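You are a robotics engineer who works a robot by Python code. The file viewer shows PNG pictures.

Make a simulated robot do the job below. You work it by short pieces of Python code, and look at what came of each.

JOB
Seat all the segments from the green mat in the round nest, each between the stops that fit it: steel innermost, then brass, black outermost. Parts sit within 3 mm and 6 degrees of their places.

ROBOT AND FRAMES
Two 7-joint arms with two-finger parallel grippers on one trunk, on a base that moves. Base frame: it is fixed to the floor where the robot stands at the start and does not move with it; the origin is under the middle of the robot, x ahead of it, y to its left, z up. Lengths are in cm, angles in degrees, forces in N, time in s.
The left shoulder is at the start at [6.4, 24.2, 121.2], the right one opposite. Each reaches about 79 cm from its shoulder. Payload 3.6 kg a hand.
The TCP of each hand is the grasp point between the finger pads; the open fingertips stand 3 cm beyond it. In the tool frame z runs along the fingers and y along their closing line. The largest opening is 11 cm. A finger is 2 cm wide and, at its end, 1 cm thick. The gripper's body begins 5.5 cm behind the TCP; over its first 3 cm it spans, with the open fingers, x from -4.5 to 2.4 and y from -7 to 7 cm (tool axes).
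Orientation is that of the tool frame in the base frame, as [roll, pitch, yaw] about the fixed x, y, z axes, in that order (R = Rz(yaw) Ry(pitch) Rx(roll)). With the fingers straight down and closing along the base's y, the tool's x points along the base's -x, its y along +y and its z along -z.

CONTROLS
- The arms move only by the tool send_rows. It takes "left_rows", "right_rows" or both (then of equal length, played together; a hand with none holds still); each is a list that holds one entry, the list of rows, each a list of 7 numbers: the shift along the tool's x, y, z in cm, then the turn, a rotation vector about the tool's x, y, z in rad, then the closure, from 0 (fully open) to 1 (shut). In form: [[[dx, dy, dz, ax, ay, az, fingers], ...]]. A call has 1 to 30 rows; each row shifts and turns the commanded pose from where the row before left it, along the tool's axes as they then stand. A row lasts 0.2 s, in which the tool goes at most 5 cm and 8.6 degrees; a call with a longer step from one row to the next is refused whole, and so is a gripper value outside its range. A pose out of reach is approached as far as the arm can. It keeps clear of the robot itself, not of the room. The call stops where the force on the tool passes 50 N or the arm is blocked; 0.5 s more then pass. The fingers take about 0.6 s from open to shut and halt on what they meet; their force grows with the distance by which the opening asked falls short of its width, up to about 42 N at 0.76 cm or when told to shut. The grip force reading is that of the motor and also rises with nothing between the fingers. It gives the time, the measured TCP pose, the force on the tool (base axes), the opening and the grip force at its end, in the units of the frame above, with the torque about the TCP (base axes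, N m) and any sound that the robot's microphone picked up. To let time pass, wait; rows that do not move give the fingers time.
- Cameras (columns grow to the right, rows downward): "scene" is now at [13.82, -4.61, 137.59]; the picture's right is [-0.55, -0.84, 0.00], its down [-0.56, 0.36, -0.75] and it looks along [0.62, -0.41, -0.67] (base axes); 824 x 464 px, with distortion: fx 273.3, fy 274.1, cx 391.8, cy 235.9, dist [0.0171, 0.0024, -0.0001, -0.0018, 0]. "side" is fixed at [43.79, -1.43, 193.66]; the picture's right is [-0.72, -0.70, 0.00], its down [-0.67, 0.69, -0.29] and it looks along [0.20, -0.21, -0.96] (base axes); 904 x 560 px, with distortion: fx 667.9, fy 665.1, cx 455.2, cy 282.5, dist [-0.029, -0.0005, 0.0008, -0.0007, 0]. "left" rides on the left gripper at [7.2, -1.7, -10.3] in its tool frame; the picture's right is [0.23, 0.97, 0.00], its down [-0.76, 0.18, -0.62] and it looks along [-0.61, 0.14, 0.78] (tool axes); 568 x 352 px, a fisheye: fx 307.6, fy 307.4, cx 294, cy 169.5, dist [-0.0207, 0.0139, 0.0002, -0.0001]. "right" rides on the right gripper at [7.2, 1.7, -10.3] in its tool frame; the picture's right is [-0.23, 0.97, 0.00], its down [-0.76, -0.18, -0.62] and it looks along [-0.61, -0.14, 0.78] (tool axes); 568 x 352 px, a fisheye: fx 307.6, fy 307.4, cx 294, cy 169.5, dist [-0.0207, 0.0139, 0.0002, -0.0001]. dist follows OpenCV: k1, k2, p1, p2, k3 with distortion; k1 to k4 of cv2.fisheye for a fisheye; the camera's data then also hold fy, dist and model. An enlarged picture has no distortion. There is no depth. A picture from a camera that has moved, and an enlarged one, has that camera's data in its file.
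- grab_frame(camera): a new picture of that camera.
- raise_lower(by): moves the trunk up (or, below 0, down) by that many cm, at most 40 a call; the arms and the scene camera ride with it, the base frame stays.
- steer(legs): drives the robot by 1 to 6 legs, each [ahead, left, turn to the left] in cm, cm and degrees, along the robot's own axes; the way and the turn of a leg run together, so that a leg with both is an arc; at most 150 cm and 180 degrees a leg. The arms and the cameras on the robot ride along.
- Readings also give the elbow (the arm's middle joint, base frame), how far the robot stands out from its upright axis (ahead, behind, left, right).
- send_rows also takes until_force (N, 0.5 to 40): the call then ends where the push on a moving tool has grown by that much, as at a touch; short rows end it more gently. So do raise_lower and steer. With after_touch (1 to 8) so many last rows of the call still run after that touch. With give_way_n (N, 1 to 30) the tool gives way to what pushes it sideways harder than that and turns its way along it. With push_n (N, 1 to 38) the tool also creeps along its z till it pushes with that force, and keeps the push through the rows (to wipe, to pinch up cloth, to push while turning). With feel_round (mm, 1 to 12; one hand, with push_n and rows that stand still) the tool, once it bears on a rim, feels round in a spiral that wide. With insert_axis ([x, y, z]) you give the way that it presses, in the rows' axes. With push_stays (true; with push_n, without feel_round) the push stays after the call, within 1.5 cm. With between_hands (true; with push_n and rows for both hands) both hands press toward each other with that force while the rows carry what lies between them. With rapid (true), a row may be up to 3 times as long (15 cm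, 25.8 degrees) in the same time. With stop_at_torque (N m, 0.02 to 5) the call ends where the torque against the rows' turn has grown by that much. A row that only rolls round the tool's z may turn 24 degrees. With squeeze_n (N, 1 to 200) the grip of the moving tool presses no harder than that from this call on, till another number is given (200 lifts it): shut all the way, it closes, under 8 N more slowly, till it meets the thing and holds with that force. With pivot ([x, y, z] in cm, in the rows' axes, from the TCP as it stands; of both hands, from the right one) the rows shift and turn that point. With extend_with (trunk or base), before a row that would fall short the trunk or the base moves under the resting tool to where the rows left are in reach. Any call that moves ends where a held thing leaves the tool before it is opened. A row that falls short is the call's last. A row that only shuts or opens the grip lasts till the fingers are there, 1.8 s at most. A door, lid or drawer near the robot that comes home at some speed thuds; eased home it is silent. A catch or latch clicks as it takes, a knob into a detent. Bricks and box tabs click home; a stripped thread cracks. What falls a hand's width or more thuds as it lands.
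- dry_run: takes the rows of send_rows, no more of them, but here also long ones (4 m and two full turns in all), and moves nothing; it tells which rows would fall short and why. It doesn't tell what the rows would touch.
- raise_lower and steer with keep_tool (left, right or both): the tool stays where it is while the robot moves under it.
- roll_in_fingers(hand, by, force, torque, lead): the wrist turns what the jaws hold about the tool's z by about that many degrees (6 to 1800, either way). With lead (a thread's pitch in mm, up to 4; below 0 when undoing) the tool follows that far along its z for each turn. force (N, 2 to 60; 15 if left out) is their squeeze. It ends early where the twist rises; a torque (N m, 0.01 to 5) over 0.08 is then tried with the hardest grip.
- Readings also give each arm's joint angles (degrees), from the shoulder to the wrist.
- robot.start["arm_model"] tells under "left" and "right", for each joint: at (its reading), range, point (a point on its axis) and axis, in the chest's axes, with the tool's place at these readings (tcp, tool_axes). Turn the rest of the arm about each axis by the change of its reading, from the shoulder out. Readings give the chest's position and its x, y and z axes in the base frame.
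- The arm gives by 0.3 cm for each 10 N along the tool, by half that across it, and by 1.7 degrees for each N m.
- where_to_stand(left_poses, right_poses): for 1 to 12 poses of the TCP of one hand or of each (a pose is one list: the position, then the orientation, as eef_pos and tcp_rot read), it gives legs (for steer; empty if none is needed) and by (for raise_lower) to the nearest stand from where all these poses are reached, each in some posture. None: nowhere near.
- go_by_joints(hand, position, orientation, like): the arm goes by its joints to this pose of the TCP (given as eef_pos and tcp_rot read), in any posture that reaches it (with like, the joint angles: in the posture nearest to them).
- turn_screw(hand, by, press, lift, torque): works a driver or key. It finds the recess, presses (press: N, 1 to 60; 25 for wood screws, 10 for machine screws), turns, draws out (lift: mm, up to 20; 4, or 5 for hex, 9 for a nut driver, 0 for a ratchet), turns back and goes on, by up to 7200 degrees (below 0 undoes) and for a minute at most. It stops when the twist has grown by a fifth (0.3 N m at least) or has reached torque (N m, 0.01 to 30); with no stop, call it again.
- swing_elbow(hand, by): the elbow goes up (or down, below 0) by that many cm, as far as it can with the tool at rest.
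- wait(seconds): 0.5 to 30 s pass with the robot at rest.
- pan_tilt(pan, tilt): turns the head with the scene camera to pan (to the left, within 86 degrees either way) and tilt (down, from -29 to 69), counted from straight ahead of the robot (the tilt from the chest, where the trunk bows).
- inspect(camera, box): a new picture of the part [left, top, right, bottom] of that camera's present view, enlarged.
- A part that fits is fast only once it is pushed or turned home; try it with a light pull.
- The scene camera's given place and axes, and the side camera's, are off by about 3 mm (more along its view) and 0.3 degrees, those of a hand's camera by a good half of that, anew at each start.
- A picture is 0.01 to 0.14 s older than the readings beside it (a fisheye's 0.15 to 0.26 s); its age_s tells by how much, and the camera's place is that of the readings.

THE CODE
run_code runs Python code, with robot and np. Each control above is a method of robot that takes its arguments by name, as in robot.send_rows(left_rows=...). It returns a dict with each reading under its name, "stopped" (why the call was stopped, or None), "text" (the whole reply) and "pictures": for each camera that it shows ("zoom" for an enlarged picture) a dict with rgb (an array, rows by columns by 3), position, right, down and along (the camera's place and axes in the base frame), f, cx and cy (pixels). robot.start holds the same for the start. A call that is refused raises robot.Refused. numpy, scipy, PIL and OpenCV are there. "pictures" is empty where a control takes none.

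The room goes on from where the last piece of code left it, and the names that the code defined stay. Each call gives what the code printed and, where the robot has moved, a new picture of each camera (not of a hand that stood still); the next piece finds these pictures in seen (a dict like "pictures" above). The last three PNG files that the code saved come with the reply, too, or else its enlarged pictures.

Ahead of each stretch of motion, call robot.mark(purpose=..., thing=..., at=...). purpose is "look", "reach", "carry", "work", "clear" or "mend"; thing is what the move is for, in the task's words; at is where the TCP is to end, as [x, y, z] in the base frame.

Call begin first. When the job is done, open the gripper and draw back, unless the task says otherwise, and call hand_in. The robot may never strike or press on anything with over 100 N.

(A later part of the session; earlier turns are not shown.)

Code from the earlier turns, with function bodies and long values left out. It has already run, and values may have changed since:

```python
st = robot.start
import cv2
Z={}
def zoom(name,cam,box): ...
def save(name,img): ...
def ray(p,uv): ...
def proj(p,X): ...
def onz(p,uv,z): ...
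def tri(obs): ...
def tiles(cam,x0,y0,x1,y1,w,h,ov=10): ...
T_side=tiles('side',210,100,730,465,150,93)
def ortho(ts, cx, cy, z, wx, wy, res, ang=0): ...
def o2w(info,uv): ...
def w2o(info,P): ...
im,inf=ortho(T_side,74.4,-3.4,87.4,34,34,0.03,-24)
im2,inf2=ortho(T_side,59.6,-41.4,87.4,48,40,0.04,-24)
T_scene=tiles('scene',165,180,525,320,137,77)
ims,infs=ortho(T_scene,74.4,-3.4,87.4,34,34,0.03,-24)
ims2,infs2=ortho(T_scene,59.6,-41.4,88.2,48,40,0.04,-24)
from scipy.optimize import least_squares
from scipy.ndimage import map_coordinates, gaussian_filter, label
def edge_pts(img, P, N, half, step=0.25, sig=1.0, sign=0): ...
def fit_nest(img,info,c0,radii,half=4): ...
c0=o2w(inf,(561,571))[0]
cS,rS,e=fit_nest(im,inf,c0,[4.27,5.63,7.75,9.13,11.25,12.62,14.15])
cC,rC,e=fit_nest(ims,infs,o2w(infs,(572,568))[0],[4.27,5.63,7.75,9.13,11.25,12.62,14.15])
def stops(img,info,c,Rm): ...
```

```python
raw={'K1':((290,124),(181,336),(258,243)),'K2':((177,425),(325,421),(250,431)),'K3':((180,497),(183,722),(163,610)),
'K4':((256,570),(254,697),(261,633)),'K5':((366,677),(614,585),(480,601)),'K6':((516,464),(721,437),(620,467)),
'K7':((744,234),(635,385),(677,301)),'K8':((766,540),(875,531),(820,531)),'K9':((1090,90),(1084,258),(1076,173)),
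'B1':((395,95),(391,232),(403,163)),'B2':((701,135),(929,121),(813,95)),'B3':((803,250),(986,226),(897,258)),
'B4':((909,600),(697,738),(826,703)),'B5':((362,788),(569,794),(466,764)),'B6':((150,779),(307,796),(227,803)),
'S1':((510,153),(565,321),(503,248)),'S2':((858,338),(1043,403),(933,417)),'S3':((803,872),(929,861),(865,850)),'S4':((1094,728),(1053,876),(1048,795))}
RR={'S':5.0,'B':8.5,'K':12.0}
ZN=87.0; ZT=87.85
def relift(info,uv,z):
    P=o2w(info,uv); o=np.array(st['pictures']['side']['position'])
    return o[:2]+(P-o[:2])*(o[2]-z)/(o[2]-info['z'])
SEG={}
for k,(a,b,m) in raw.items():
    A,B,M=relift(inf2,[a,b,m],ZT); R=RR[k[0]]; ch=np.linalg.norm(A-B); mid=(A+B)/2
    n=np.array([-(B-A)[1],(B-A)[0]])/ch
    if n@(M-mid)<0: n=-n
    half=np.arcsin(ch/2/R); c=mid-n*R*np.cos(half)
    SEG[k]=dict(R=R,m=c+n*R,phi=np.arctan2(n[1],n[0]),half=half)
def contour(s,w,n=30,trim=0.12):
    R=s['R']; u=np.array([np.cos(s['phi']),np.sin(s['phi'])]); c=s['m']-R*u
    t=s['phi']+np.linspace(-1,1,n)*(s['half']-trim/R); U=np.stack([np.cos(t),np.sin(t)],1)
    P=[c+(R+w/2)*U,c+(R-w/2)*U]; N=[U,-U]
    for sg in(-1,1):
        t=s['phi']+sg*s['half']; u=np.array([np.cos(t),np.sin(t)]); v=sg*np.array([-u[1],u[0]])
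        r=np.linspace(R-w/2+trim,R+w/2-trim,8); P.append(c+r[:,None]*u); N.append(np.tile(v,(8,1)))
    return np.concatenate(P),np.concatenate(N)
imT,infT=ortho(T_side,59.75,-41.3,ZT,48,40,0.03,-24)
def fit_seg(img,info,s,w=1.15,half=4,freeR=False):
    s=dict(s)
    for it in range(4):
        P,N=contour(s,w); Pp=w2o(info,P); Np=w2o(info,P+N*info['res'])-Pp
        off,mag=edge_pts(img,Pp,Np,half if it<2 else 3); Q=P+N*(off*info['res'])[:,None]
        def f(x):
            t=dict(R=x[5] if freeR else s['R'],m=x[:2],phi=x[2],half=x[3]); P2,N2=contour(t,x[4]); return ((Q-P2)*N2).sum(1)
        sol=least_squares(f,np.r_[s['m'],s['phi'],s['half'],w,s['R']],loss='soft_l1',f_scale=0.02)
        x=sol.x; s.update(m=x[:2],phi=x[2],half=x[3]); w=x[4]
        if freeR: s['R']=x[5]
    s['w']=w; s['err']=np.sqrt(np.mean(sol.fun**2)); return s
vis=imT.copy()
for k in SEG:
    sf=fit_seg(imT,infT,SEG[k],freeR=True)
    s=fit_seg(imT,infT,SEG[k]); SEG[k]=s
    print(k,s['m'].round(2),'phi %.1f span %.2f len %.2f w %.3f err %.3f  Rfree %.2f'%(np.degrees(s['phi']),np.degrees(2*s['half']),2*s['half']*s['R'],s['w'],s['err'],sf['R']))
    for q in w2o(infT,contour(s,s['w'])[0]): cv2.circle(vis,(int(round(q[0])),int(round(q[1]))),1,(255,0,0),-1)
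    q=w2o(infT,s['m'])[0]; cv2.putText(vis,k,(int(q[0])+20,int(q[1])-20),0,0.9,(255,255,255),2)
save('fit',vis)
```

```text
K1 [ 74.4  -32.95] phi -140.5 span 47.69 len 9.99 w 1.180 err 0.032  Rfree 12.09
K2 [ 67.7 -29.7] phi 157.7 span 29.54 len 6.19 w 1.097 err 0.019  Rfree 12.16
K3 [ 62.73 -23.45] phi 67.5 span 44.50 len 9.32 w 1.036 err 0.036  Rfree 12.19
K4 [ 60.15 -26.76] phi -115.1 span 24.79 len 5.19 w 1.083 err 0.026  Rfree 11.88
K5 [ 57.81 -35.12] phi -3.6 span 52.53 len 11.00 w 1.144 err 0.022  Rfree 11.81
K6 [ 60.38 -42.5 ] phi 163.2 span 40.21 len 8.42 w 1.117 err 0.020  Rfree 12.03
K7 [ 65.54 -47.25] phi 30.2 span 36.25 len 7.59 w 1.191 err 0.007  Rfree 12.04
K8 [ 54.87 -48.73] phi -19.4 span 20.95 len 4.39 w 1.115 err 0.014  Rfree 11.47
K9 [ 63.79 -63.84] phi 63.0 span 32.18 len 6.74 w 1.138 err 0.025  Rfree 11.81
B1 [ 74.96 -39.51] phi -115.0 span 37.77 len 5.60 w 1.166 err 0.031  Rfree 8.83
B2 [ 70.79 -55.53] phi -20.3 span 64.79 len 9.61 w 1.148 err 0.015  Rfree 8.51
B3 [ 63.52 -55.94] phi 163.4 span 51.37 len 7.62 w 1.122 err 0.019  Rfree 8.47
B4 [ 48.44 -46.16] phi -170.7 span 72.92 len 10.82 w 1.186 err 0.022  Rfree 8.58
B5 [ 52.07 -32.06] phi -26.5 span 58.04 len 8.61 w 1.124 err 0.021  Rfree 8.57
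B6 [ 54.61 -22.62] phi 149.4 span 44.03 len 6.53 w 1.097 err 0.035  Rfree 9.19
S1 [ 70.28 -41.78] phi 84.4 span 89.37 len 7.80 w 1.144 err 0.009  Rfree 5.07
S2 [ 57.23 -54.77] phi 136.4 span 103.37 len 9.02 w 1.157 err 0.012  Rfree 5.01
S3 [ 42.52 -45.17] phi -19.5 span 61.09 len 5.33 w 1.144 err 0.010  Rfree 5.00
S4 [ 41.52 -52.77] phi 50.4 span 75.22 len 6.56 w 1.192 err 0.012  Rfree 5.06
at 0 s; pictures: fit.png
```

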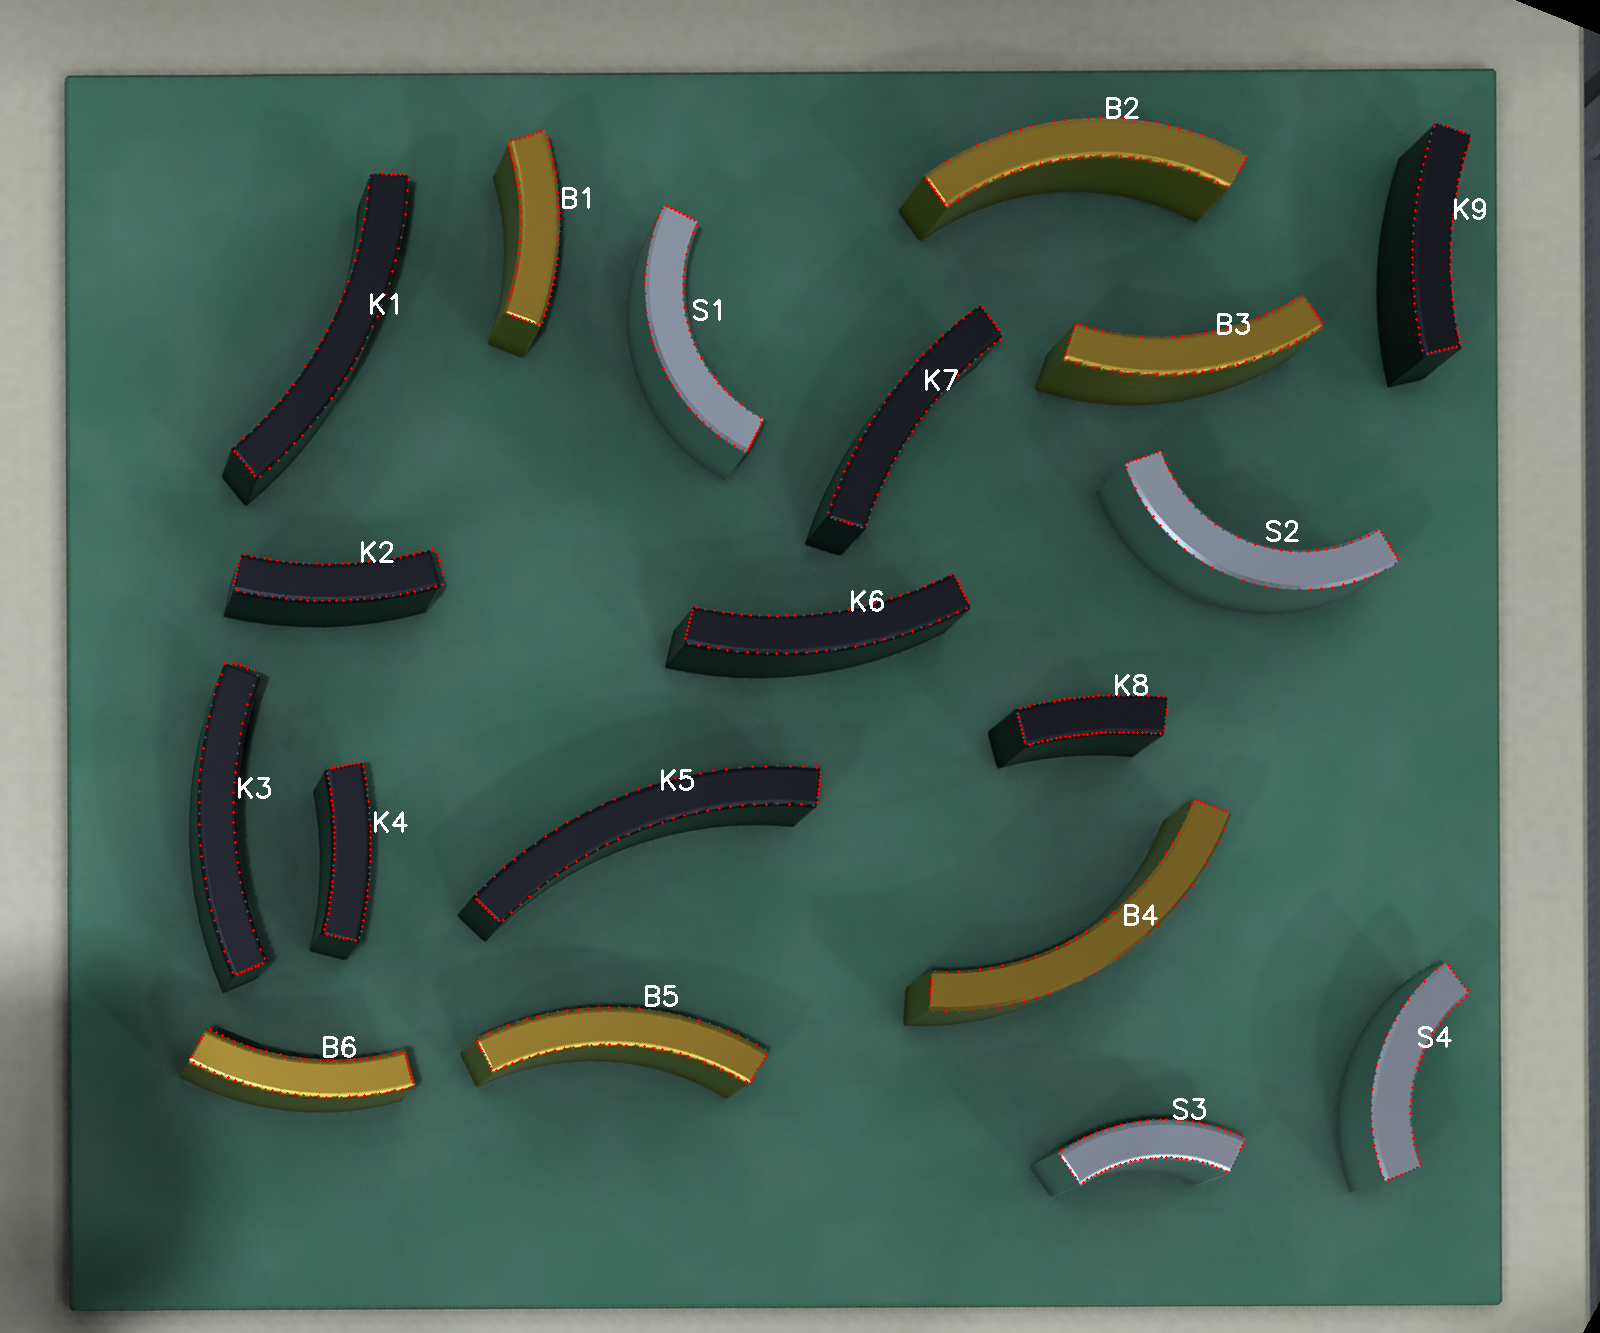

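```python
sd=st['pictures']['side']; sc=st['pictures']['scene']
A=np.radians(-23.8); UP=np.array([np.cos(A),np.sin(A)]); LF=np.array([-np.sin(A),np.cos(A)])
def tf(P): P=np.atleast_2d(P)[:,:2]; return np.stack([P@UP,P@LF],1)
for n,uv,z in [('tabFL',(252,500),85.3),('tabFR',(736,302),85.3),('tabBL',(177,254),85.3),('tabBR',(622,88),85.3),('skirt',(0,452),0),('skirt2',(205,372),0),('baseFront',(600,498),20),('blueBL',(632,85),85.3),('blueL',(760,335),85.3)]:
    P=onz(sd,uv,z); print(n,P[0].round(1),tf(P)[0].round(1))
for n,uv,z in [('blueFL',(577,340),85.3),('legFL',(277,431),0),('legFR',(458,395),0),('legBlue',(487,428),0),('skirt',(100,368),0)]:
    P=onz(sc,uv,z); print(n,P[0].round(1),tf(P)[0].round(1))
print('rail',tri([(sd,(166,238)),(sc,(205,199))]))
print('nest',tf(np.array([74.5,-3.3])))
for k,s in SEG.items(): print(k,tf(s['m'])[0].round(1),end='; ')
zoom('base','side',[420,380,904,560]); save('base',Z['base']['rgb'])
from scipy.spatial.transform import Rotation as Rot
poses=[[86.5,-2.5,90,180,0,180],[68,7,90,180,0,180],[81,7,90,180,0,180],[63.8,-63.8,90,180,0,156],[70.8,-55.5,90,180,0,156],[41.5,-52.8,90,180,0,156],[54.6,-22.6,90,180,0,156],[75,-39.5,90,180,0,156]]
print()
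print(robot.where_to_stand(right_poses=poses))
```

```text
tabFL [64.3 22.6 85.3] [49.7 46.6]
tabFR [ 29.8 -55.1  85.3] [ 49.5 -38.4]
tabBL [104.3   5.   85.3] [93.4 46.6]
tabBR [ 70.4 -73.6  85.3] [ 94.1 -38.9]
skirt [141.9  83.6   0. ] [ 96.1 133.8]
skirt2 [117.4  27.6   0. ] [96.3 72.6]
baseFront [ 14.9 -23.4  20. ] [ 23.1 -15.3]
blueBL [ 69.4 -75.4  85.3] [ 94. -41.]
blueL [ 23.4 -53.4  85.3] [ 43.  -39.4]
blueFL [ 16.4 -50.7  85.3] [ 35.5 -39.8]
legFL [66.9 17.7  0. ] [54.1 43.2]
legFR [ 35.3 -54.8   0. ] [ 54.4 -35.9]
legBlue [ 19.4 -56.4   0. ] [ 40.5 -43.7]
skirt [139.8  80.5   0. ] [ 95.4 130.1]
rail (array([105.88481565,   4.50569939,  88.77150278]), [np.float64(0.23627781564641465), np.float64(0.23627781564641873)])
nest [[69.49619473 27.04475767]]
K1 [81.4 -0.1]; K2 [73.9  0.1]; K3 [66.9  3.9]; K4 [65.8 -0.2]; K5 [67.1 -8.8]; K6 [ 72.4 -14.5]; K7 [ 79.  -16.8]; K8 [ 69.9 -22.4]; K9 [ 84.1 -32.7]; B1 [84.5 -5.9]; B2 [ 87.2 -22.2]; B3 [ 80.7 -25.6]; B4 [ 63.  -22.7]; B5 [60.6 -8.3]; B6 [59.1  1.3]; S1 [81.2 -9.9]; S2 [ 74.5 -27. ]; S3 [ 57.1 -24.2]; S4 [ 59.3 -31.5]; base (564, 904, 3) 1223.9 64.6 30.7

{'stopped': None, 'text': 'legs: [[30.0, 0.0, 0.0], [0.0, 0.0, 30.0]]\nby: 10.0', 'legs': [[30.0, 0.0, 0.0], [0.0, 0.0, 30.0]], 'by': 10.0, 'pictures': {}}
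at 0 s; pictures: scene, side, base.png
```

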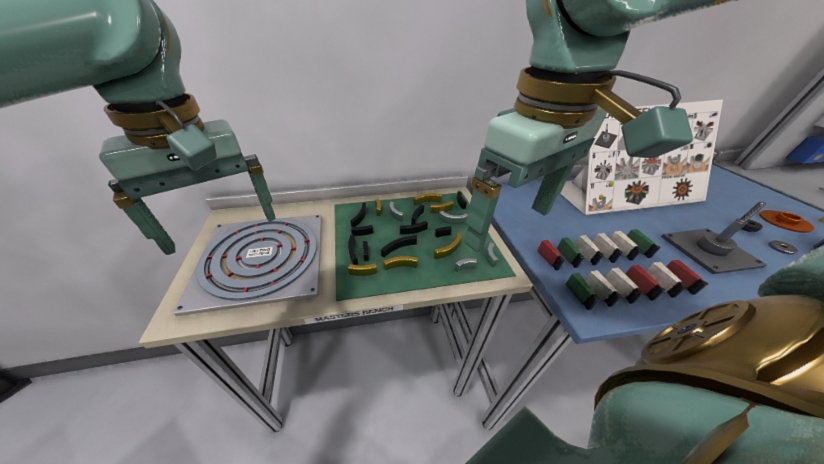

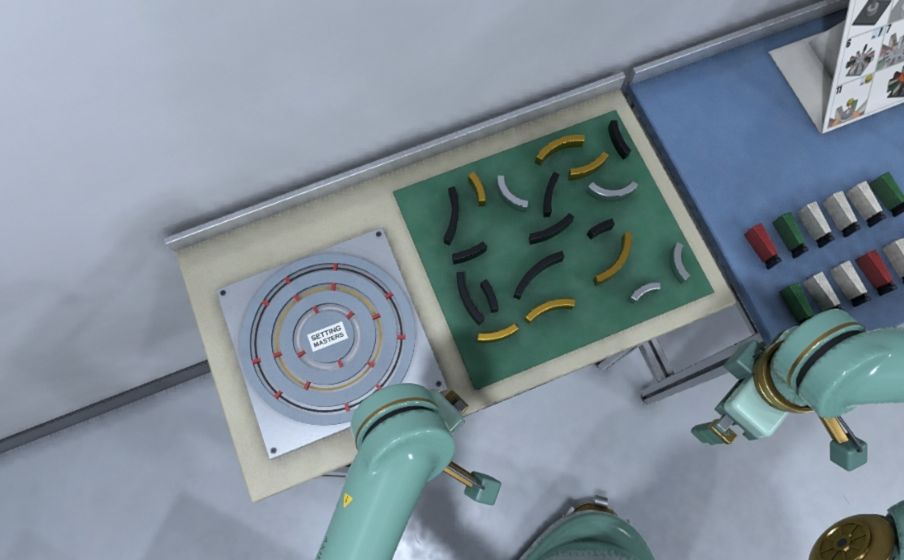

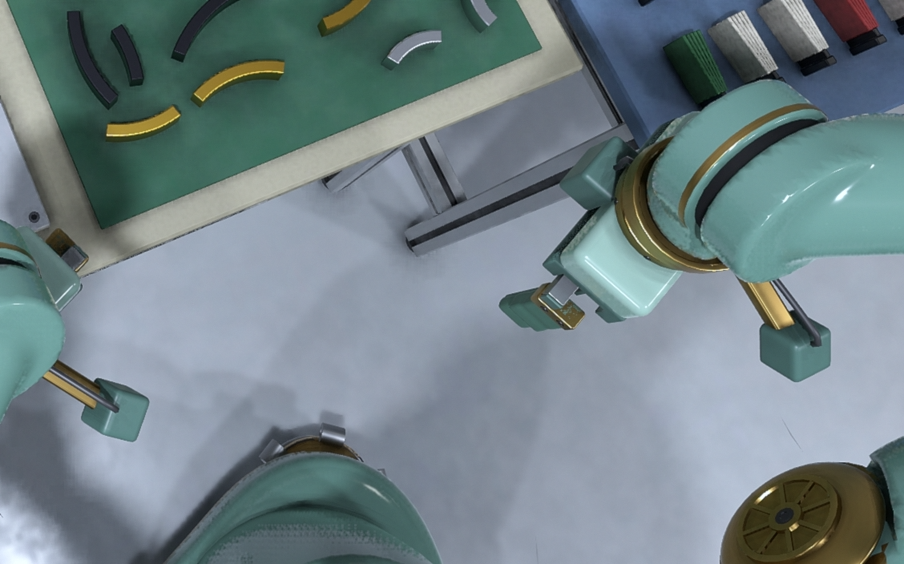

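```python
AM=st['arm_model']
def rod(a,t):
    K=np.array([[0,-a[2],a[1]],[a[2],0,-a[0]],[-a[1],a[0],0]]); return np.eye(3)+np.sin(t)*K+(1-np.cos(t))*K@K
def fk(q,h='right',full=False):
    m=AM[h]; R=np.eye(3); p=np.zeros(3); pts=[];axs=[]
    for i in range(7):
        a=np.array(m['axis'][i]); a=a/np.linalg.norm(a); o=np.array(m['point'][i])
        pts.append(R@o+p); axs.append(R@a)
        Ri=rod(a,np.radians(q[i]-m['at'][i])); p=R@(o-Ri@o)+p; R=R@Ri
    t=R@np.array(m['tcp'])+p; Rt=R@np.array(m['tool_axes']).T
    return (t,Rt,np.array(pts),np.array(axs)) if full else (t,Rt)
def Rdown(yaw):  # yaw as in tcp_rot
    return Rot.from_euler('xyz',[180,0,yaw],degrees=True).as_matrix()
def ik(t,Rt,q0,h='right',iters=80,center=0.05):
    rg=np.array(AM[h]['range']); q=np.array(q0,float); mid=rg.mean(1); hw=(rg[:,1]-rg[:,0])/2
    for it in range(iters):
        p,R,pts,axs=fk(q,h,True)
        e=np.r_[t-p,Rot.from_matrix(Rt@R.T).as_rotvec()*20]
        J=np.concatenate([np.cross(axs,p-pts).T,axs.T*20])
        Ji=J.T@np.linalg.inv(J@J.T+0.5*np.eye(6))
        dq=Ji@e
        x=(q-mid)/hw; g=-x**5*center*4
        if it<iters-10:
            n=np.linalg.svd(J)[2][-1]; dq+=n*(n@g)
        s=np.abs(dq).max()
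        if s>0.25: dq*=0.25/s
        q=np.clip(q+np.degrees(dq),rg[:,0],rg[:,1])
    p,R=fk(q,h); err=np.linalg.norm(np.r_[t-p,Rot.from_matrix(Rt@R.T).as_rotvec()*20])
    return q,err,np.minimum(q-rg[:,0],rg[:,1]-q)
CH_p=np.array(st['chest position']); CH_R=np.array(st['chest axes']).T
def to_chest(P,R,bx,by,bh,dz=0):
    B=rod([0,0,1],np.radians(bh)); P=B.T@(np.array(P)-[bx,by,0]); R=B.T@R
    return CH_R.T@(P-CH_p-[0,0,dz]),CH_R.T@R
GAP={'S4':(77.62,160.62),'S2':(160.62,271.25),'S3':(271.25,340.5),'S1':(340.5,437.62),
'B6':(64.1,113.75),'B4':(113.75,191.62),'B3':(191.62,248.1),'B5':(248.1,311.15),'B1':(311.15,354.12),'B2':(354.12,424.1),
'K3':(15.88,63.42),'K2':(63.42,95.65),'K5':(95.65,151.78),'K4':(151.78,180.23),'K6':(180.23,223.92),'K9':(223.92,260.03),'K1':(260.03,311.3),'K7':(311.3,351.22),'K8':(351.22,375.88)}
NC=np.array([74.5,-3.3])
def gapmid(k): return np.mean(GAP[k])%360
def placept(k): a=np.radians(gapmid(k)); return NC+RR[k[0]]*np.array([np.cos(a),np.sin(a)])
q0=np.array(st['right_joint angles'])
for base in [(26.5,7,0),(27,3,15)]:
  print(base)
  for name,P in [('S3',SEG['S3']['m']),('K9',SEG['K9']['m']),('B6',SEG['B6']['m']),('K6',SEG['K6']['m']),('pK3',placept('K3')),('pK4',placept('K4'))]:
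    for qq in (q0,[60,60,-30,80,30,100,0]):
        t,R=to_chest([*P,90],Rdown(156),*base); q,e,mg=ik(t,R,qq); print(name,q.round(0),round(e,2),mg.min().round(0),(CH_R@fk(q,full=True)[2][3]+CH_p).round(0))
```

```text
(26.5, 7, 0)
S3 [ 38. 121. -86. 127.  93. -40.  46.] 0.0 17.0 [ -0. -52. 133.]
S3 [   2.  126.  -67.  127.  -96.   15. -144.] 0.0 17.0 [  9. -51. 137.]
K9 [ 41.  73. -32.  48. 108. -99.  23.] 0.0 46.0 [ 15. -54. 113.]
K9 [  83.   78. -101.   48.  -99.   83. -172.] 13.73 0.0 [ 16. -54. 118.]
B6 [-48. 123.  15. 142.  79. -57. 121.] 0.0 2.0 [ 23. -50. 129.]
B6 [  64.   78.  -86.  141. -145.   94. -118.] 0.0 3.0 [ 14. -54. 116.]
K6 [ 20.  94. -39. 110. 105. -76.  65.] 0.0 34.0 [  9. -55. 122.]
K6 [  39.   93.  -57.  110. -119.   78. -158.] 0.0 14.0 [  8. -55. 121.]
pK3 [-66. 147.  59.  76. 124. -70. 106.] 26.12 0.0 [ 33. -39. 128.]
pK3 [  81.  -23.  -95.    2. -115.   98. -172.] 7.25 0.0 [ 33.  -9. 113.]
pK4 [-66. 147.  56. 120. 101. -68. 142.] 11.01 0.0 [ 33. -39. 128.]
pK4 [  96.   24. -112.  117. -126.   83.  -85.] 0.0 27.0 [ 36. -34. 119.]
(27, 3, 15)
S3 [  29.  131. -109.  133.   57.  -11.   66.] 0.0 11.0 [ -1. -50. 138.]
S3 [ -66.   22.   65.  133. -132.   89. -172.] 11.75 0.0 [-20. -38. 112.]
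K9 [  75.  105. -104.   69.  129.  -70.   17.] 0.0 35.0 [  1. -55. 123.]
K9 [  69.  105. -100.   70.  -87.   69. -172.] 10.57 0.0 [  2. -55. 123.]
B6 [  7.  96. -43. 144.  74. -78. 131.] 7.44 0.0 [  9. -55. 123.]
B6 [ -11.  100.  -27.  144. -150.   74.  -89.] 7.6 0.0 [ 10. -55. 124.]
K6 [ 38. 115. -79. 123.  99. -48.  63.] 0.0 21.0 [  1. -54. 131.]
K6 [  15.  119.  -65.  123.  -98.   34. -138.] 0.0 21.0 [  6. -53. 134.]
pK3 [-66. 147.  53.  81. 125. -67. 111.] 14.59 0.0 [ 33. -39. 127.]
pK3 [  93.   22. -107.   74. -113.   84. -113.] 0.0 40.0 [ 36. -33. 118.]
pK4 [-66. 147.  50. 128.  95. -66. 157.] 5.12 0.0 [ 33. -39. 127.]
pK4 [  93.   35. -112.  127. -133.   87.  -71.] 0.0 17.0 [ 33. -40. 118.]
at 0 s; pictures: none, as the robot has not moved
```

```python
def vrod(a,t):
    K=np.array([[0,-a[2],a[1]],[a[2],0,-a[0]],[-a[1],a[0],0]]); t=np.asarray(t)[...,None,None]
    return np.eye(3)+np.sin(t)*K+(1-np.cos(t))*(K@K)
def sp1(a,u,v):
    u=u-(u@a)[...,None]*a; v=v-(v@a)[...,None]*a
    return np.arctan2(np.cross(u,v)@a,(u*v).sum(-1))
def dec3(R,a1,a2,a3,sg):
    v=R@a3; u=np.broadcast_to(a3,v.shape); d=a1@a2
    al=(d*(u@a2)-(v@a1))/(d*d-1); be=(d*(v@a1)-(u@a2))/(d*d-1); cr=np.cross(a1,a2)
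    g2=(1-al**2-be**2-2*al*be*d)/(cr@cr); ok=g2>=0
    z=al[...,None]*a1+be[...,None]*a2+sg*np.sqrt(np.maximum(g2,0))[...,None]*cr
    t2=sp1(a2,u,z); t1=sp1(a1,z,v)
    R3=np.swapaxes(vrod(a1,t1)@vrod(a2,t2),-1,-2)@R
    e=np.cross(a3,[0.3,0.5,0.8]); t3=sp1(a3,np.broadcast_to(e,v.shape),R3@e)
    return np.stack([t1,t2,t3],-1),ok
class Arm:
    def __init__(s,h):
        m=AM[h]; s.ax=np.array(m['axis']); s.ax/=np.linalg.norm(s.ax,axis=1,keepdims=True); s.pt=np.array(m['point']); s.at=np.array(m['at']); s.rg=np.array(m['range'])
        s.S=s.pt[1]; s.E=s.pt[3]; s.W=s.pt[5]; s.Rt=np.array(m['tool_axes']).T; s.wt=s.Rt.T@(s.W-np.array(m['tcp']))
        s.q4=np.linspace(0,175,701); s.W4=s.E+vrod(s.ax[3],np.radians(s.q4-s.at[3]))@(s.W-s.E); s.d4=np.linalg.norm(s.W4-s.S,axis=1)
        s.i0=s.d4.argmax()
    def sols(s,t,R,n=72):
        W=t+R@s.wt; d=np.linalg.norm(W-s.S)
        if d>s.d4[s.i0]: return np.zeros((0,7)),np.zeros((0,3))
        q4=np.interp(-d,-s.d4[s.i0:],s.q4[s.i0:]); R4=rod(s.ax[3],np.radians(q4-s.at[3])); w0=s.E+R4@(s.W-s.E)-s.S
        u=(W-s.S)/d; w0/=np.linalg.norm(w0); c=np.cross(w0,u); R0=rod(c/np.linalg.norm(c),np.arctan2(np.linalg.norm(c),w0@u))
        Rs=vrod(u,np.linspace(0,2*np.pi,n,endpoint=False))@R0; El=s.S+Rs@(s.E-s.S)
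        Rw=np.swapaxes(Rs@R4,-1,-2)@R@s.Rt.T; Q=[];EE=[]
        for s1 in(1,-1):
            a,ok1=dec3(Rs,*s.ax[:3],s1)
            for s2 in(1,-1):
                b,ok2=dec3(Rw,*s.ax[4:],s2)
                q=np.degrees(np.concatenate([a,np.zeros((n,1)),b],1))+s.at; q[:,3]=q4
                q=(q-s.rg.mean(1)+180)%360-180+s.rg.mean(1)
                Q.append(q[ok1&ok2]); EE.append(El[ok1&ok2])
        return np.concatenate(Q),np.concatenate(EE)
    def margin(s,Q): return np.minimum(Q-s.rg[:,0],s.rg[:,1]-Q)
AR=Arm('right')
def best(P,yaw,base,br,dz=0,ret=False):
    t,R=to_chest(P,Rdown(yaw),*base,dz); Q,E=AR.sols(t,R)
    if len(Q)==0: return (-99,None,None) if ret else -99
    Ew=E@CH_R.T+CH_p+[0,0,dz]
    ok=(np.sign(Q[:,5])==br)&(Ew[:,2]>102)
    if not ok.any(): return (-99,None,None) if ret else -99
    mg=AR.margin(Q[ok]).min(1); i=mg.argmax()
    return (mg[i],Q[ok][i],Ew[ok][i]) if ret else mg[i]
def wrap(a): return (a+180)%360-180
# tool x direction = yaw; closing axis is yaw+-90
def opts(k):
    ph=np.degrees(SEG[k]['phi']); d=wrap(gapmid(k)-ph)
    return [(wrap(ph+sg*90),wrap(ph+sg*90+d),d) for sg in(1,-1)]
for k in SEG: print(k,np.round(opts(k),0).tolist())
import itertools,time
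t0=time.time(); res=[]
pts=[SEG[k]['m'] for k in ['K9','B2','S4','S3','B6','B5','K1']]+[placept(k) for k in ['K3','K2','K8','K4','K6','K5']]
for bh in (0,10,20,30):
  for us in (32,35,38):
    for vs in (-5,-2,1):
      for dz in (0,6):
        sh=us*UP+vs*LF; b=sh-rod([0,0,1],np.radians(bh))[:2,:2]@np.array([6.4,-24.2])
        m=[min(max(best([*P,90],y,(b[0],b[1],bh),br,dz) for y in(150,210)) for P in pts) for br in(-1,1)]
        res.append((bh,us,vs,dz,*b.round(1),*np.round(m)))
res.sort(key=lambda r:-r[6])
for r in res[:20]: print([float(x) for x in r])
print(time.time()-t0)
```

```text
K1 [[-50.0, 16.0, 66.0], [130.0, -164.0, 66.0]]
K2 [[-112.0, 170.0, -78.0], [68.0, -10.0, -78.0]]
K3 [[157.0, 130.0, -28.0], [-23.0, -50.0, -28.0]]
K4 [[-25.0, -104.0, -79.0], [155.0, 76.0, -79.0]]
K5 [[86.0, -146.0, 127.0], [-94.0, 34.0, 127.0]]
K6 [[-107.0, -68.0, 39.0], [73.0, 112.0, 39.0]]
K7 [[120.0, 61.0, -59.0], [-60.0, -119.0, -59.0]]
K8 [[71.0, 94.0, 23.0], [-109.0, -86.0, 23.0]]
K9 [[153.0, -28.0, 179.0], [-27.0, 152.0, 179.0]]
B1 [[-25.0, 63.0, 88.0], [155.0, -117.0, 88.0]]
B2 [[70.0, 119.0, 49.0], [-110.0, -61.0, 49.0]]
B3 [[-107.0, -50.0, 57.0], [73.0, 130.0, 57.0]]
B4 [[-81.0, -117.0, -37.0], [99.0, 63.0, -37.0]]
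B5 [[63.0, 10.0, -54.0], [-117.0, -170.0, -54.0]]
B6 [[-121.0, 179.0, -60.0], [59.0, -1.0, -60.0]]
S1 [[174.0, 119.0, -55.0], [-6.0, -61.0, -55.0]]
S2 [[-134.0, -54.0, 80.0], [46.0, 126.0, 80.0]]
S3 [[70.0, 36.0, -35.0], [-110.0, -144.0, -35.0]]
S4 [[140.0, -151.0, 69.0], [-40.0, 29.0, 69.0]]
[0.0, 38.0, -5.0, 6.0, 26.4, 4.3, 9.0, 9.0]
[10.0, 38.0, -5.0, 6.0, 22.2, 2.8, 9.0, 9.0]
[20.0, 38.0, -5.0, 6.0, 18.5, 0.6, 9.0, 9.0]
[30.0, 38.0, -5.0, 6.0, 15.1, -2.2, 9.0, 9.0]
[0.0, 38.0, -2.0, 6.0, 27.6, 7.0, 8.0, 8.0]
[0.0, 38.0, 1.0, 6.0, 28.8, 9.8, 8.0, 8.0]
[10.0, 38.0, -2.0, 6.0, 23.5, 5.6, 8.0, 8.0]
[10.0, 38.0, 1.0, 6.0, 24.7, 8.3, 8.0, 8.0]
[20.0, 38.0, -2.0, 6.0, 19.7, 3.4, 8.0, 8.0]
[20.0, 38.0, 1.0, 6.0, 20.9, 6.1, 8.0, 8.0]
[30.0, 38.0, -2.0, 6.0, 16.3, 0.6, 8.0, 8.0]
[30.0, 38.0, 1.0, 6.0, 17.5, 3.3, 8.0, 8.0]
[0.0, 35.0, -5.0, 0.0, 23.6, 5.5, 7.0, 7.0]
[10.0, 35.0, -5.0, 0.0, 19.5, 4.0, 7.0, 7.0]
[20.0, 35.0, -5.0, 0.0, 15.7, 1.9, 7.0, 7.0]
[30.0, 35.0, -5.0, 0.0, 12.4, -0.9, 7.0, 7.0]
[0.0, 35.0, -2.0, 0.0, 24.8, 8.2, 6.0, 6.0]
[10.0, 35.0, -2.0, 0.0, 20.7, 6.8, 6.0, 6.0]
[20.0, 35.0, -2.0, 0.0, 16.9, 4.6, 6.0, 6.0]
[30.0, 35.0, -2.0, 0.0, 13.6, 1.8, 6.0, 6.0]
13.005844116210938
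at 0 s; pictures: none, as the robot has not moved
```

```python
def Rof(rot): return Rot.from_euler('xyz',rot,degrees=True).as_matrix()
def rows_from(p,R,poses):
    rows=[]
    for P,Rn,g in poses:
        P=np.array(P,float); rows.append([*(R.T@(P-p)),*Rot.from_matrix(R.T@Rn).as_rotvec(),float(g)]); p=P;R=Rn
    return [[float(x) for x in r] for r in rows]
YAW={'S1':174,'S2':226,'S3':250,'S4':140,'B1':155,'B2':250,'B3':253,'B4':279,'B5':243,'B6':239,'K1':130,'K2':248,'K3':157,'K4':335,'K5':86,'K6':253,'K7':300,'K8':251,'K9':153}
def turn(k):
    d=wrap(gapmid(k)-np.degrees(SEG[k]['phi']))
    return d+360 if d<-170 else d
def hypo(base,keys):
    B=rod([0,0,1],np.radians(base[2])); poses=[]; y0=180+base[2]
    def add(P,y): poses.append((B.T@(np.array(P)-[base[0],base[1],0]),Rdown(y-base[2]),0.7))
    names=[]
    for k in keys:
        y=YAW[k]; m=SEG[k]['m']; q=placept(k); d=turn(k)
        for P,yy,n in[([*m,95],y,'hov'),([*m,89.5],y,'pick'),([*(m+q)/2,95],y+d/2,'mid'),([*q,94],y+d,'over'),([*q,90.5],y+d,'place'),([*q,95],y+d,'up')]: add(P,yy); names.append(k+n)
    rows=rows_from(np.array(st['right_eef_pos']),Rof(st['right_tcp_rot']),poses)
    return robot.dry_run(right_rows=[rows]),names
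for base in [(23.6,5.5,0),(17,2,20),(13.8,-0.8,30)]:
    print('=====',base)
    for keys in (['S3','S4','S2'],['S1','B1','B2'],['K9','K4','K3']):
        try:
            r,n=hypo(base,keys); print(keys,r['text'])
        except robot.Refused as e: print(keys,'REF',e)
print(r.keys())
```

```text
===== (23.6, 5.5, 0)
['S3', 'S4', 'S2'] right hand would fall short: row 1, 10, 11, 12, 13, 18 (row 1: joint 4 at its end (1 is at the shoulder); short by 19.5 cm and 42.0 degrees; another posture of the arm reaches the last pose; with extend_with the robot looks for a place from which the rows are in reach)
['S1', 'B1', 'B2'] right hand would fall short: row 4, 5, 6, 7, 10, 11, 12, 13, 16, 17, 18 (row 4: joint 1, 2 at its end (1 is at the shoulder); short by 15.8 cm and 21.0 degrees; the last pose is in reach with the trunk moved by 5.0 cm; with extend_with the robot looks for a place from which the rows are in reach)
['K9', 'K4', 'K3'] right hand would fall short: row 16, 17, 18 (row 16: the arm would meet the other arm; short by 13.2 cm and 10.0 degrees; the last pose is in reach with the trunk moved by -30.0 cm; with extend_with the robot looks for a place from which the rows are in reach)
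===== (17, 2, 20)
['S3', 'S4', 'S2'] right hand would fall short: row 1, 2, 3 (row 1: joint 4 at its end (1 is at the shoulder); short by 31.6 cm and 40.0 degrees; another posture of the arm reaches the last pose; with extend_with the robot looks for a place from which the rows are in reach)
['S1', 'B1', 'B2'] every row is in reach
['K9', 'K4', 'K3'] every row is in reach
===== (13.8, -0.8, 30)
['S3', 'S4', 'S2'] right hand would fall short: row 1, 2, 3 (row 1: joint 4 at its end (1 is at the shoulder); short by 35.4 cm and 34.0 degrees; another posture of the arm reaches the last pose; with extend_with the robot looks for a place from which the rows are in reach)
['S1', 'B1', 'B2'] every row is in reach
['K9', 'K4', 'K3'] every row is in reach
dict_keys(['stopped', 'text', 'every row is in reach', 'pictures'])
at 0 s; pictures: scene, side
```

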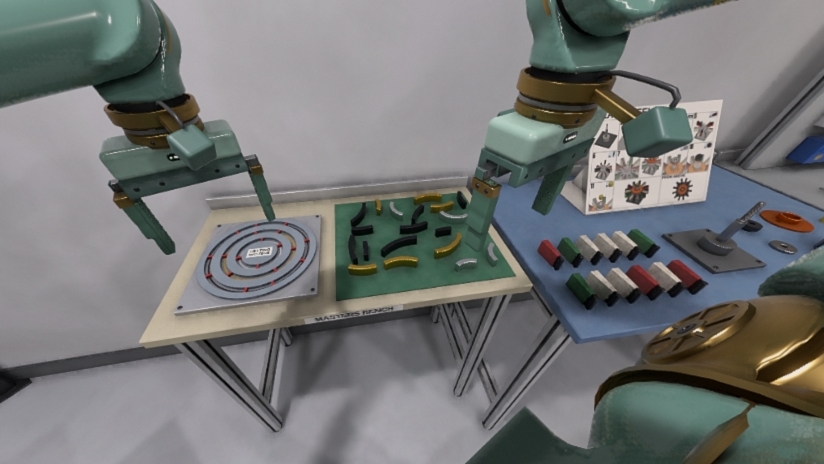

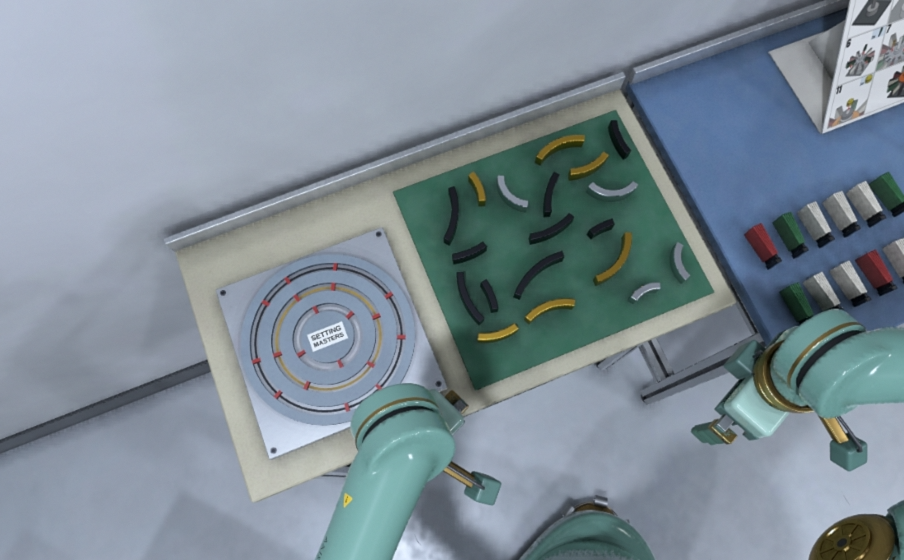

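```python
for us,vs,bh in [(35,-5,25),(35,-3,30),(34,-4,30)]:
    sh=us*UP+vs*LF; b=sh-rod([0,0,1],np.radians(bh))[:2,:2]@np.array([6.4,-24.2]); base=(b[0],b[1],bh)
    print('=====',np.round(base,1))
    for keys in (['S1','S2','S3'],['S1','S4','B6'],['B1','B2','B3'],['B1','B4','B5'],['K1','K2','K3'],['K7','K4','K6'],['K1','K5','K8'],['K9','K3']):
        try:
            r,n=hypo(base,keys); print(keys,r['text'][:200])
        except robot.Refused as e: print(keys,'REF',e)
```

```text
===== [14.   0.5 25. ]
['S1', 'S2', 'S3'] every row is in reach
['S1', 'S4', 'B6'] every row is in reach
['B1', 'B2', 'B3'] every row is in reach
['B1', 'B4', 'B5'] every row is in reach
['K1', 'K2', 'K3'] right hand would fall short: row 10, 11, 12, 13, 16, 17, 18 (row 10: joint 1, 2 at its end (1 is at the shoulder); short by 8.2 cm and 17.0 degrees; another posture of the arm reaches the last pose; w
['K7', 'K4', 'K6'] every row is in reach
['K1', 'K5', 'K8'] right hand would fall short: row 10, 11, 12 (row 10: joint 1, 2 at its end (1 is at the shoulder); short by 3.3 cm and 9.0 degrees; another posture of the arm reaches the last pose; with extend_with t
['K9', 'K3'] every row is in reach
===== [13.2  0.9 30. ]
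['S1', 'S2', 'S3'] every row is in reach
['S1', 'S4', 'B6'] every row is in reach
['B1', 'B2', 'B3'] every row is in reach
['B1', 'B4', 'B5'] every row is in reach
['K1', 'K2', 'K3'] every row is in reach
['K7', 'K4', 'K6'] every row is in reach
['K1', 'K5', 'K8'] every row is in reach
['K9', 'K3'] every row is in reach
===== [11.9  0.4 30. ]
['S1', 'S2', 'S3'] every row is in reach
['S1', 'S4', 'B6'] every row is in reach
['B1', 'B2', 'B3'] every row is in reach
['B1', 'B4', 'B5'] every row is in reach
['K1', 'K2', 'K3'] every row is in reach
['K7', 'K4', 'K6'] every row is in reach
['K1', 'K5', 'K8'] every row is in reach
['K9', 'K3'] every row is in reach
at 0 s; pictures: scene, side
```

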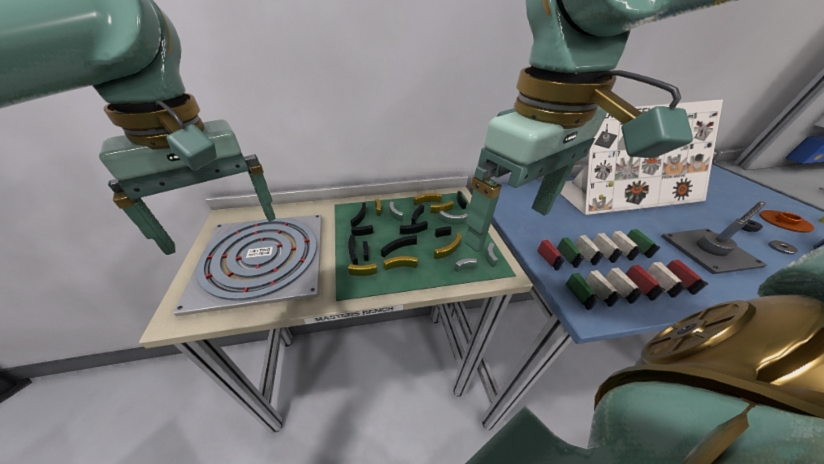

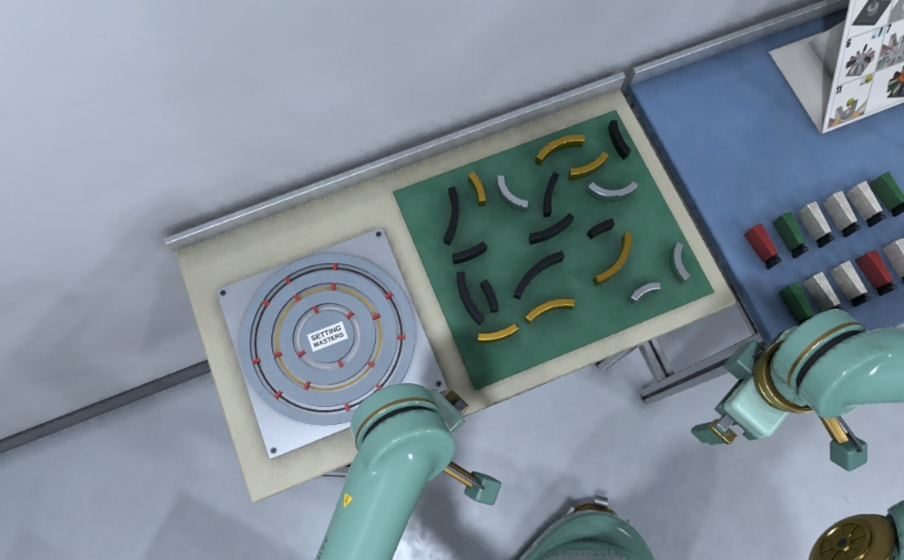

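```python
lf=st['pictures']['left']
for z in (0,75,85,95,110):
    print(z,[onz(lf,uv,z)[0].round(0).tolist() for uv in [(508,15),(485,138),(567,135),(567,25),(455,8),(447,85),(470,205),(567,160)]])
zoom('lf1','left',[400,0,568,180]); zoom('lf2','left',[420,130,568,352])
T_right0=tiles('right',140,60,440,240,150,93)
save('a',Z['lf1']['rgb']); save('b',Z['lf2']['rgb']); save('c',T_right0[4]['rgb'])
print({k:(v if k!='rgb' else v.shape) for k,v in T_right0[4].items()})
```

```text
0 [[29.0, 97.0, 0.0], [95.0, 120.0, 0.0], [72.0, 190.0, 0.0], [14.0, 138.0, 0.0], [38.0, 68.0, 0.0], [74.0, 80.0, 0.0], [144.0, 142.0, -0.0], [88.0, 209.0, 0.0]]
75 [[37.0, 38.0, 75.0], [64.0, 47.0, 75.0], [54.0, 76.0, 75.0], [31.0, 55.0, 75.0], [41.0, 26.0, 75.0], [55.0, 31.0, 75.0], [84.0, 57.0, 75.0], [61.0, 84.0, 75.0]]
85 [[38.0, 30.0, 85.0], [60.0, 38.0, 85.0], [52.0, 61.0, 85.0], [33.0, 44.0, 85.0], [41.0, 21.0, 85.0], [53.0, 25.0, 85.0], [76.0, 45.0, 85.0], [58.0, 67.0, 85.0]]
95 [[39.0, 22.0, 95.0], [56.0, 28.0, 95.0], [50.0, 45.0, 95.0], [35.0, 33.0, 95.0], [42.0, 15.0, 95.0], [50.0, 18.0, 95.0], [68.0, 34.0, 95.0], [54.0, 50.0, 95.0]]
110 [[41.0, 11.0, 110.0], [49.0, 14.0, 110.0], [46.0, 23.0, 110.0], [39.0, 16.0, 110.0], [42.0, 7.0, 110.0], [47.0, 8.0, 110.0], [56.0, 17.0, 110.0], [49.0, 25.0, 110.0]]
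lf1 (568, 568, 3) 500.6 -180.4 503.3
lf2 (568, 568, 3) 469.3 -181.0 85.4
{'position': array([ 20.51, -28.71, 129.34]), 'right': array([0.2254, 0.9742, 0.002 ]), 'down': array([ 0.7623, -0.1776,  0.6225]), 'along': array([ 0.6068, -0.1388, -0.7826]), 'f': 1120.1, 'cx': 299.5, 'cy': 360.4, 'age_s': 0.219, 'rgb': (568, 568, 3)}
at 0 s; pictures: a.png, b.png, c.png
```

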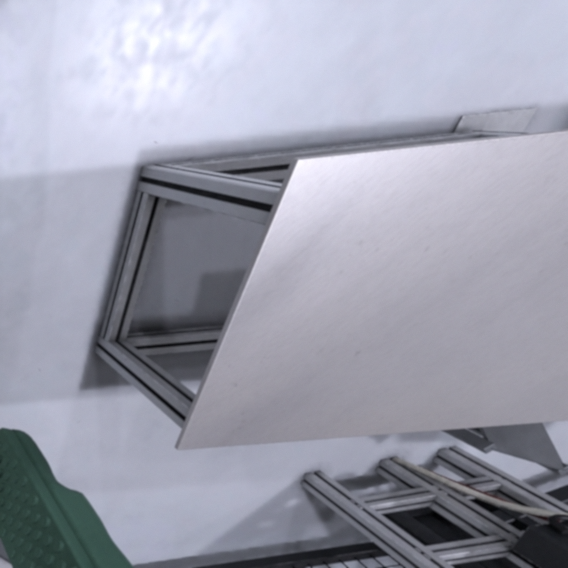

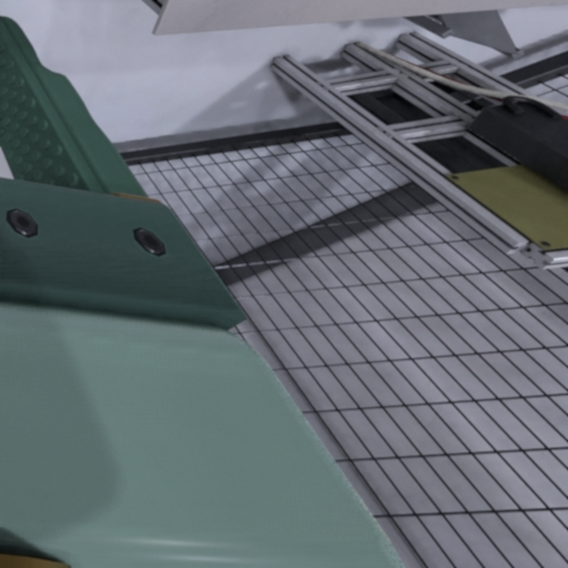

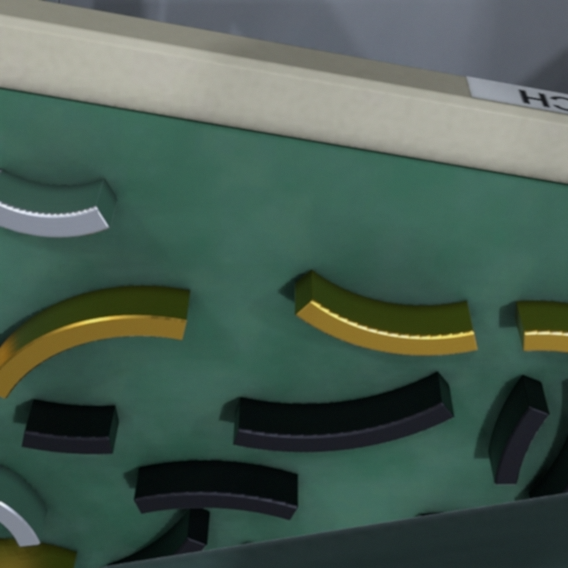

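```python
robot.mark(purpose='reach',thing='steel segment (step up to the bench)',at=[52.5,-11.4,119.2])
r=robot.steer(legs=[[13.1,-2.4,30]])
print(r['text']); LAST=r
```

```text
time: 2.2
left_eef_pos: [56.79, 25.26, 116.39]
left_tcp_rot: [-180.0, -0.1, -149.9]
left_contact_force: [-0.4, 0.9, -1.2]
left_torque: [0.02, -0.02, 0.02]
left_opening: 11.03
left_finger_force: 0.1
left_joint angles: [114.1, 5.7, -88.2, 71.9, 147.2, -121.9, 109.7]
left_elbow: [32.48, 40.39, 130.63]
right_eef_pos: [52.19, -11.56, 119.15]
right_tcp_rot: [179.8, -0.1, -149.9]
right_contact_force: [-0.3, -0.8, -0.2]
right_torque: [0.02, 0.0, -0.03]
right_opening: 10.99
right_finger_force: 0.0
right_joint angles: [19.7, 129.9, 12.1, 136.0, 163.9, -94.3, 69.3]
right_elbow: [41.22, -37.84, 141.65]
trunk travel left (down, up): [-32.8, 43.5]
robot x, y, heading: [13.57, 1.25, 30.1]
stands out: [55.3, 29.3, 30.7, 55.6]
chest position: [16.94, 3.35, 121.52]
chest axes: [[0.86, 0.495, -0.1237], [-0.4988, 0.8667, 0.0003], [0.1074, 0.0615, 0.9923]]
head pan, tilt: [-33.2, 41.7]
at 2 s; pictures: scene, right, left, side
```

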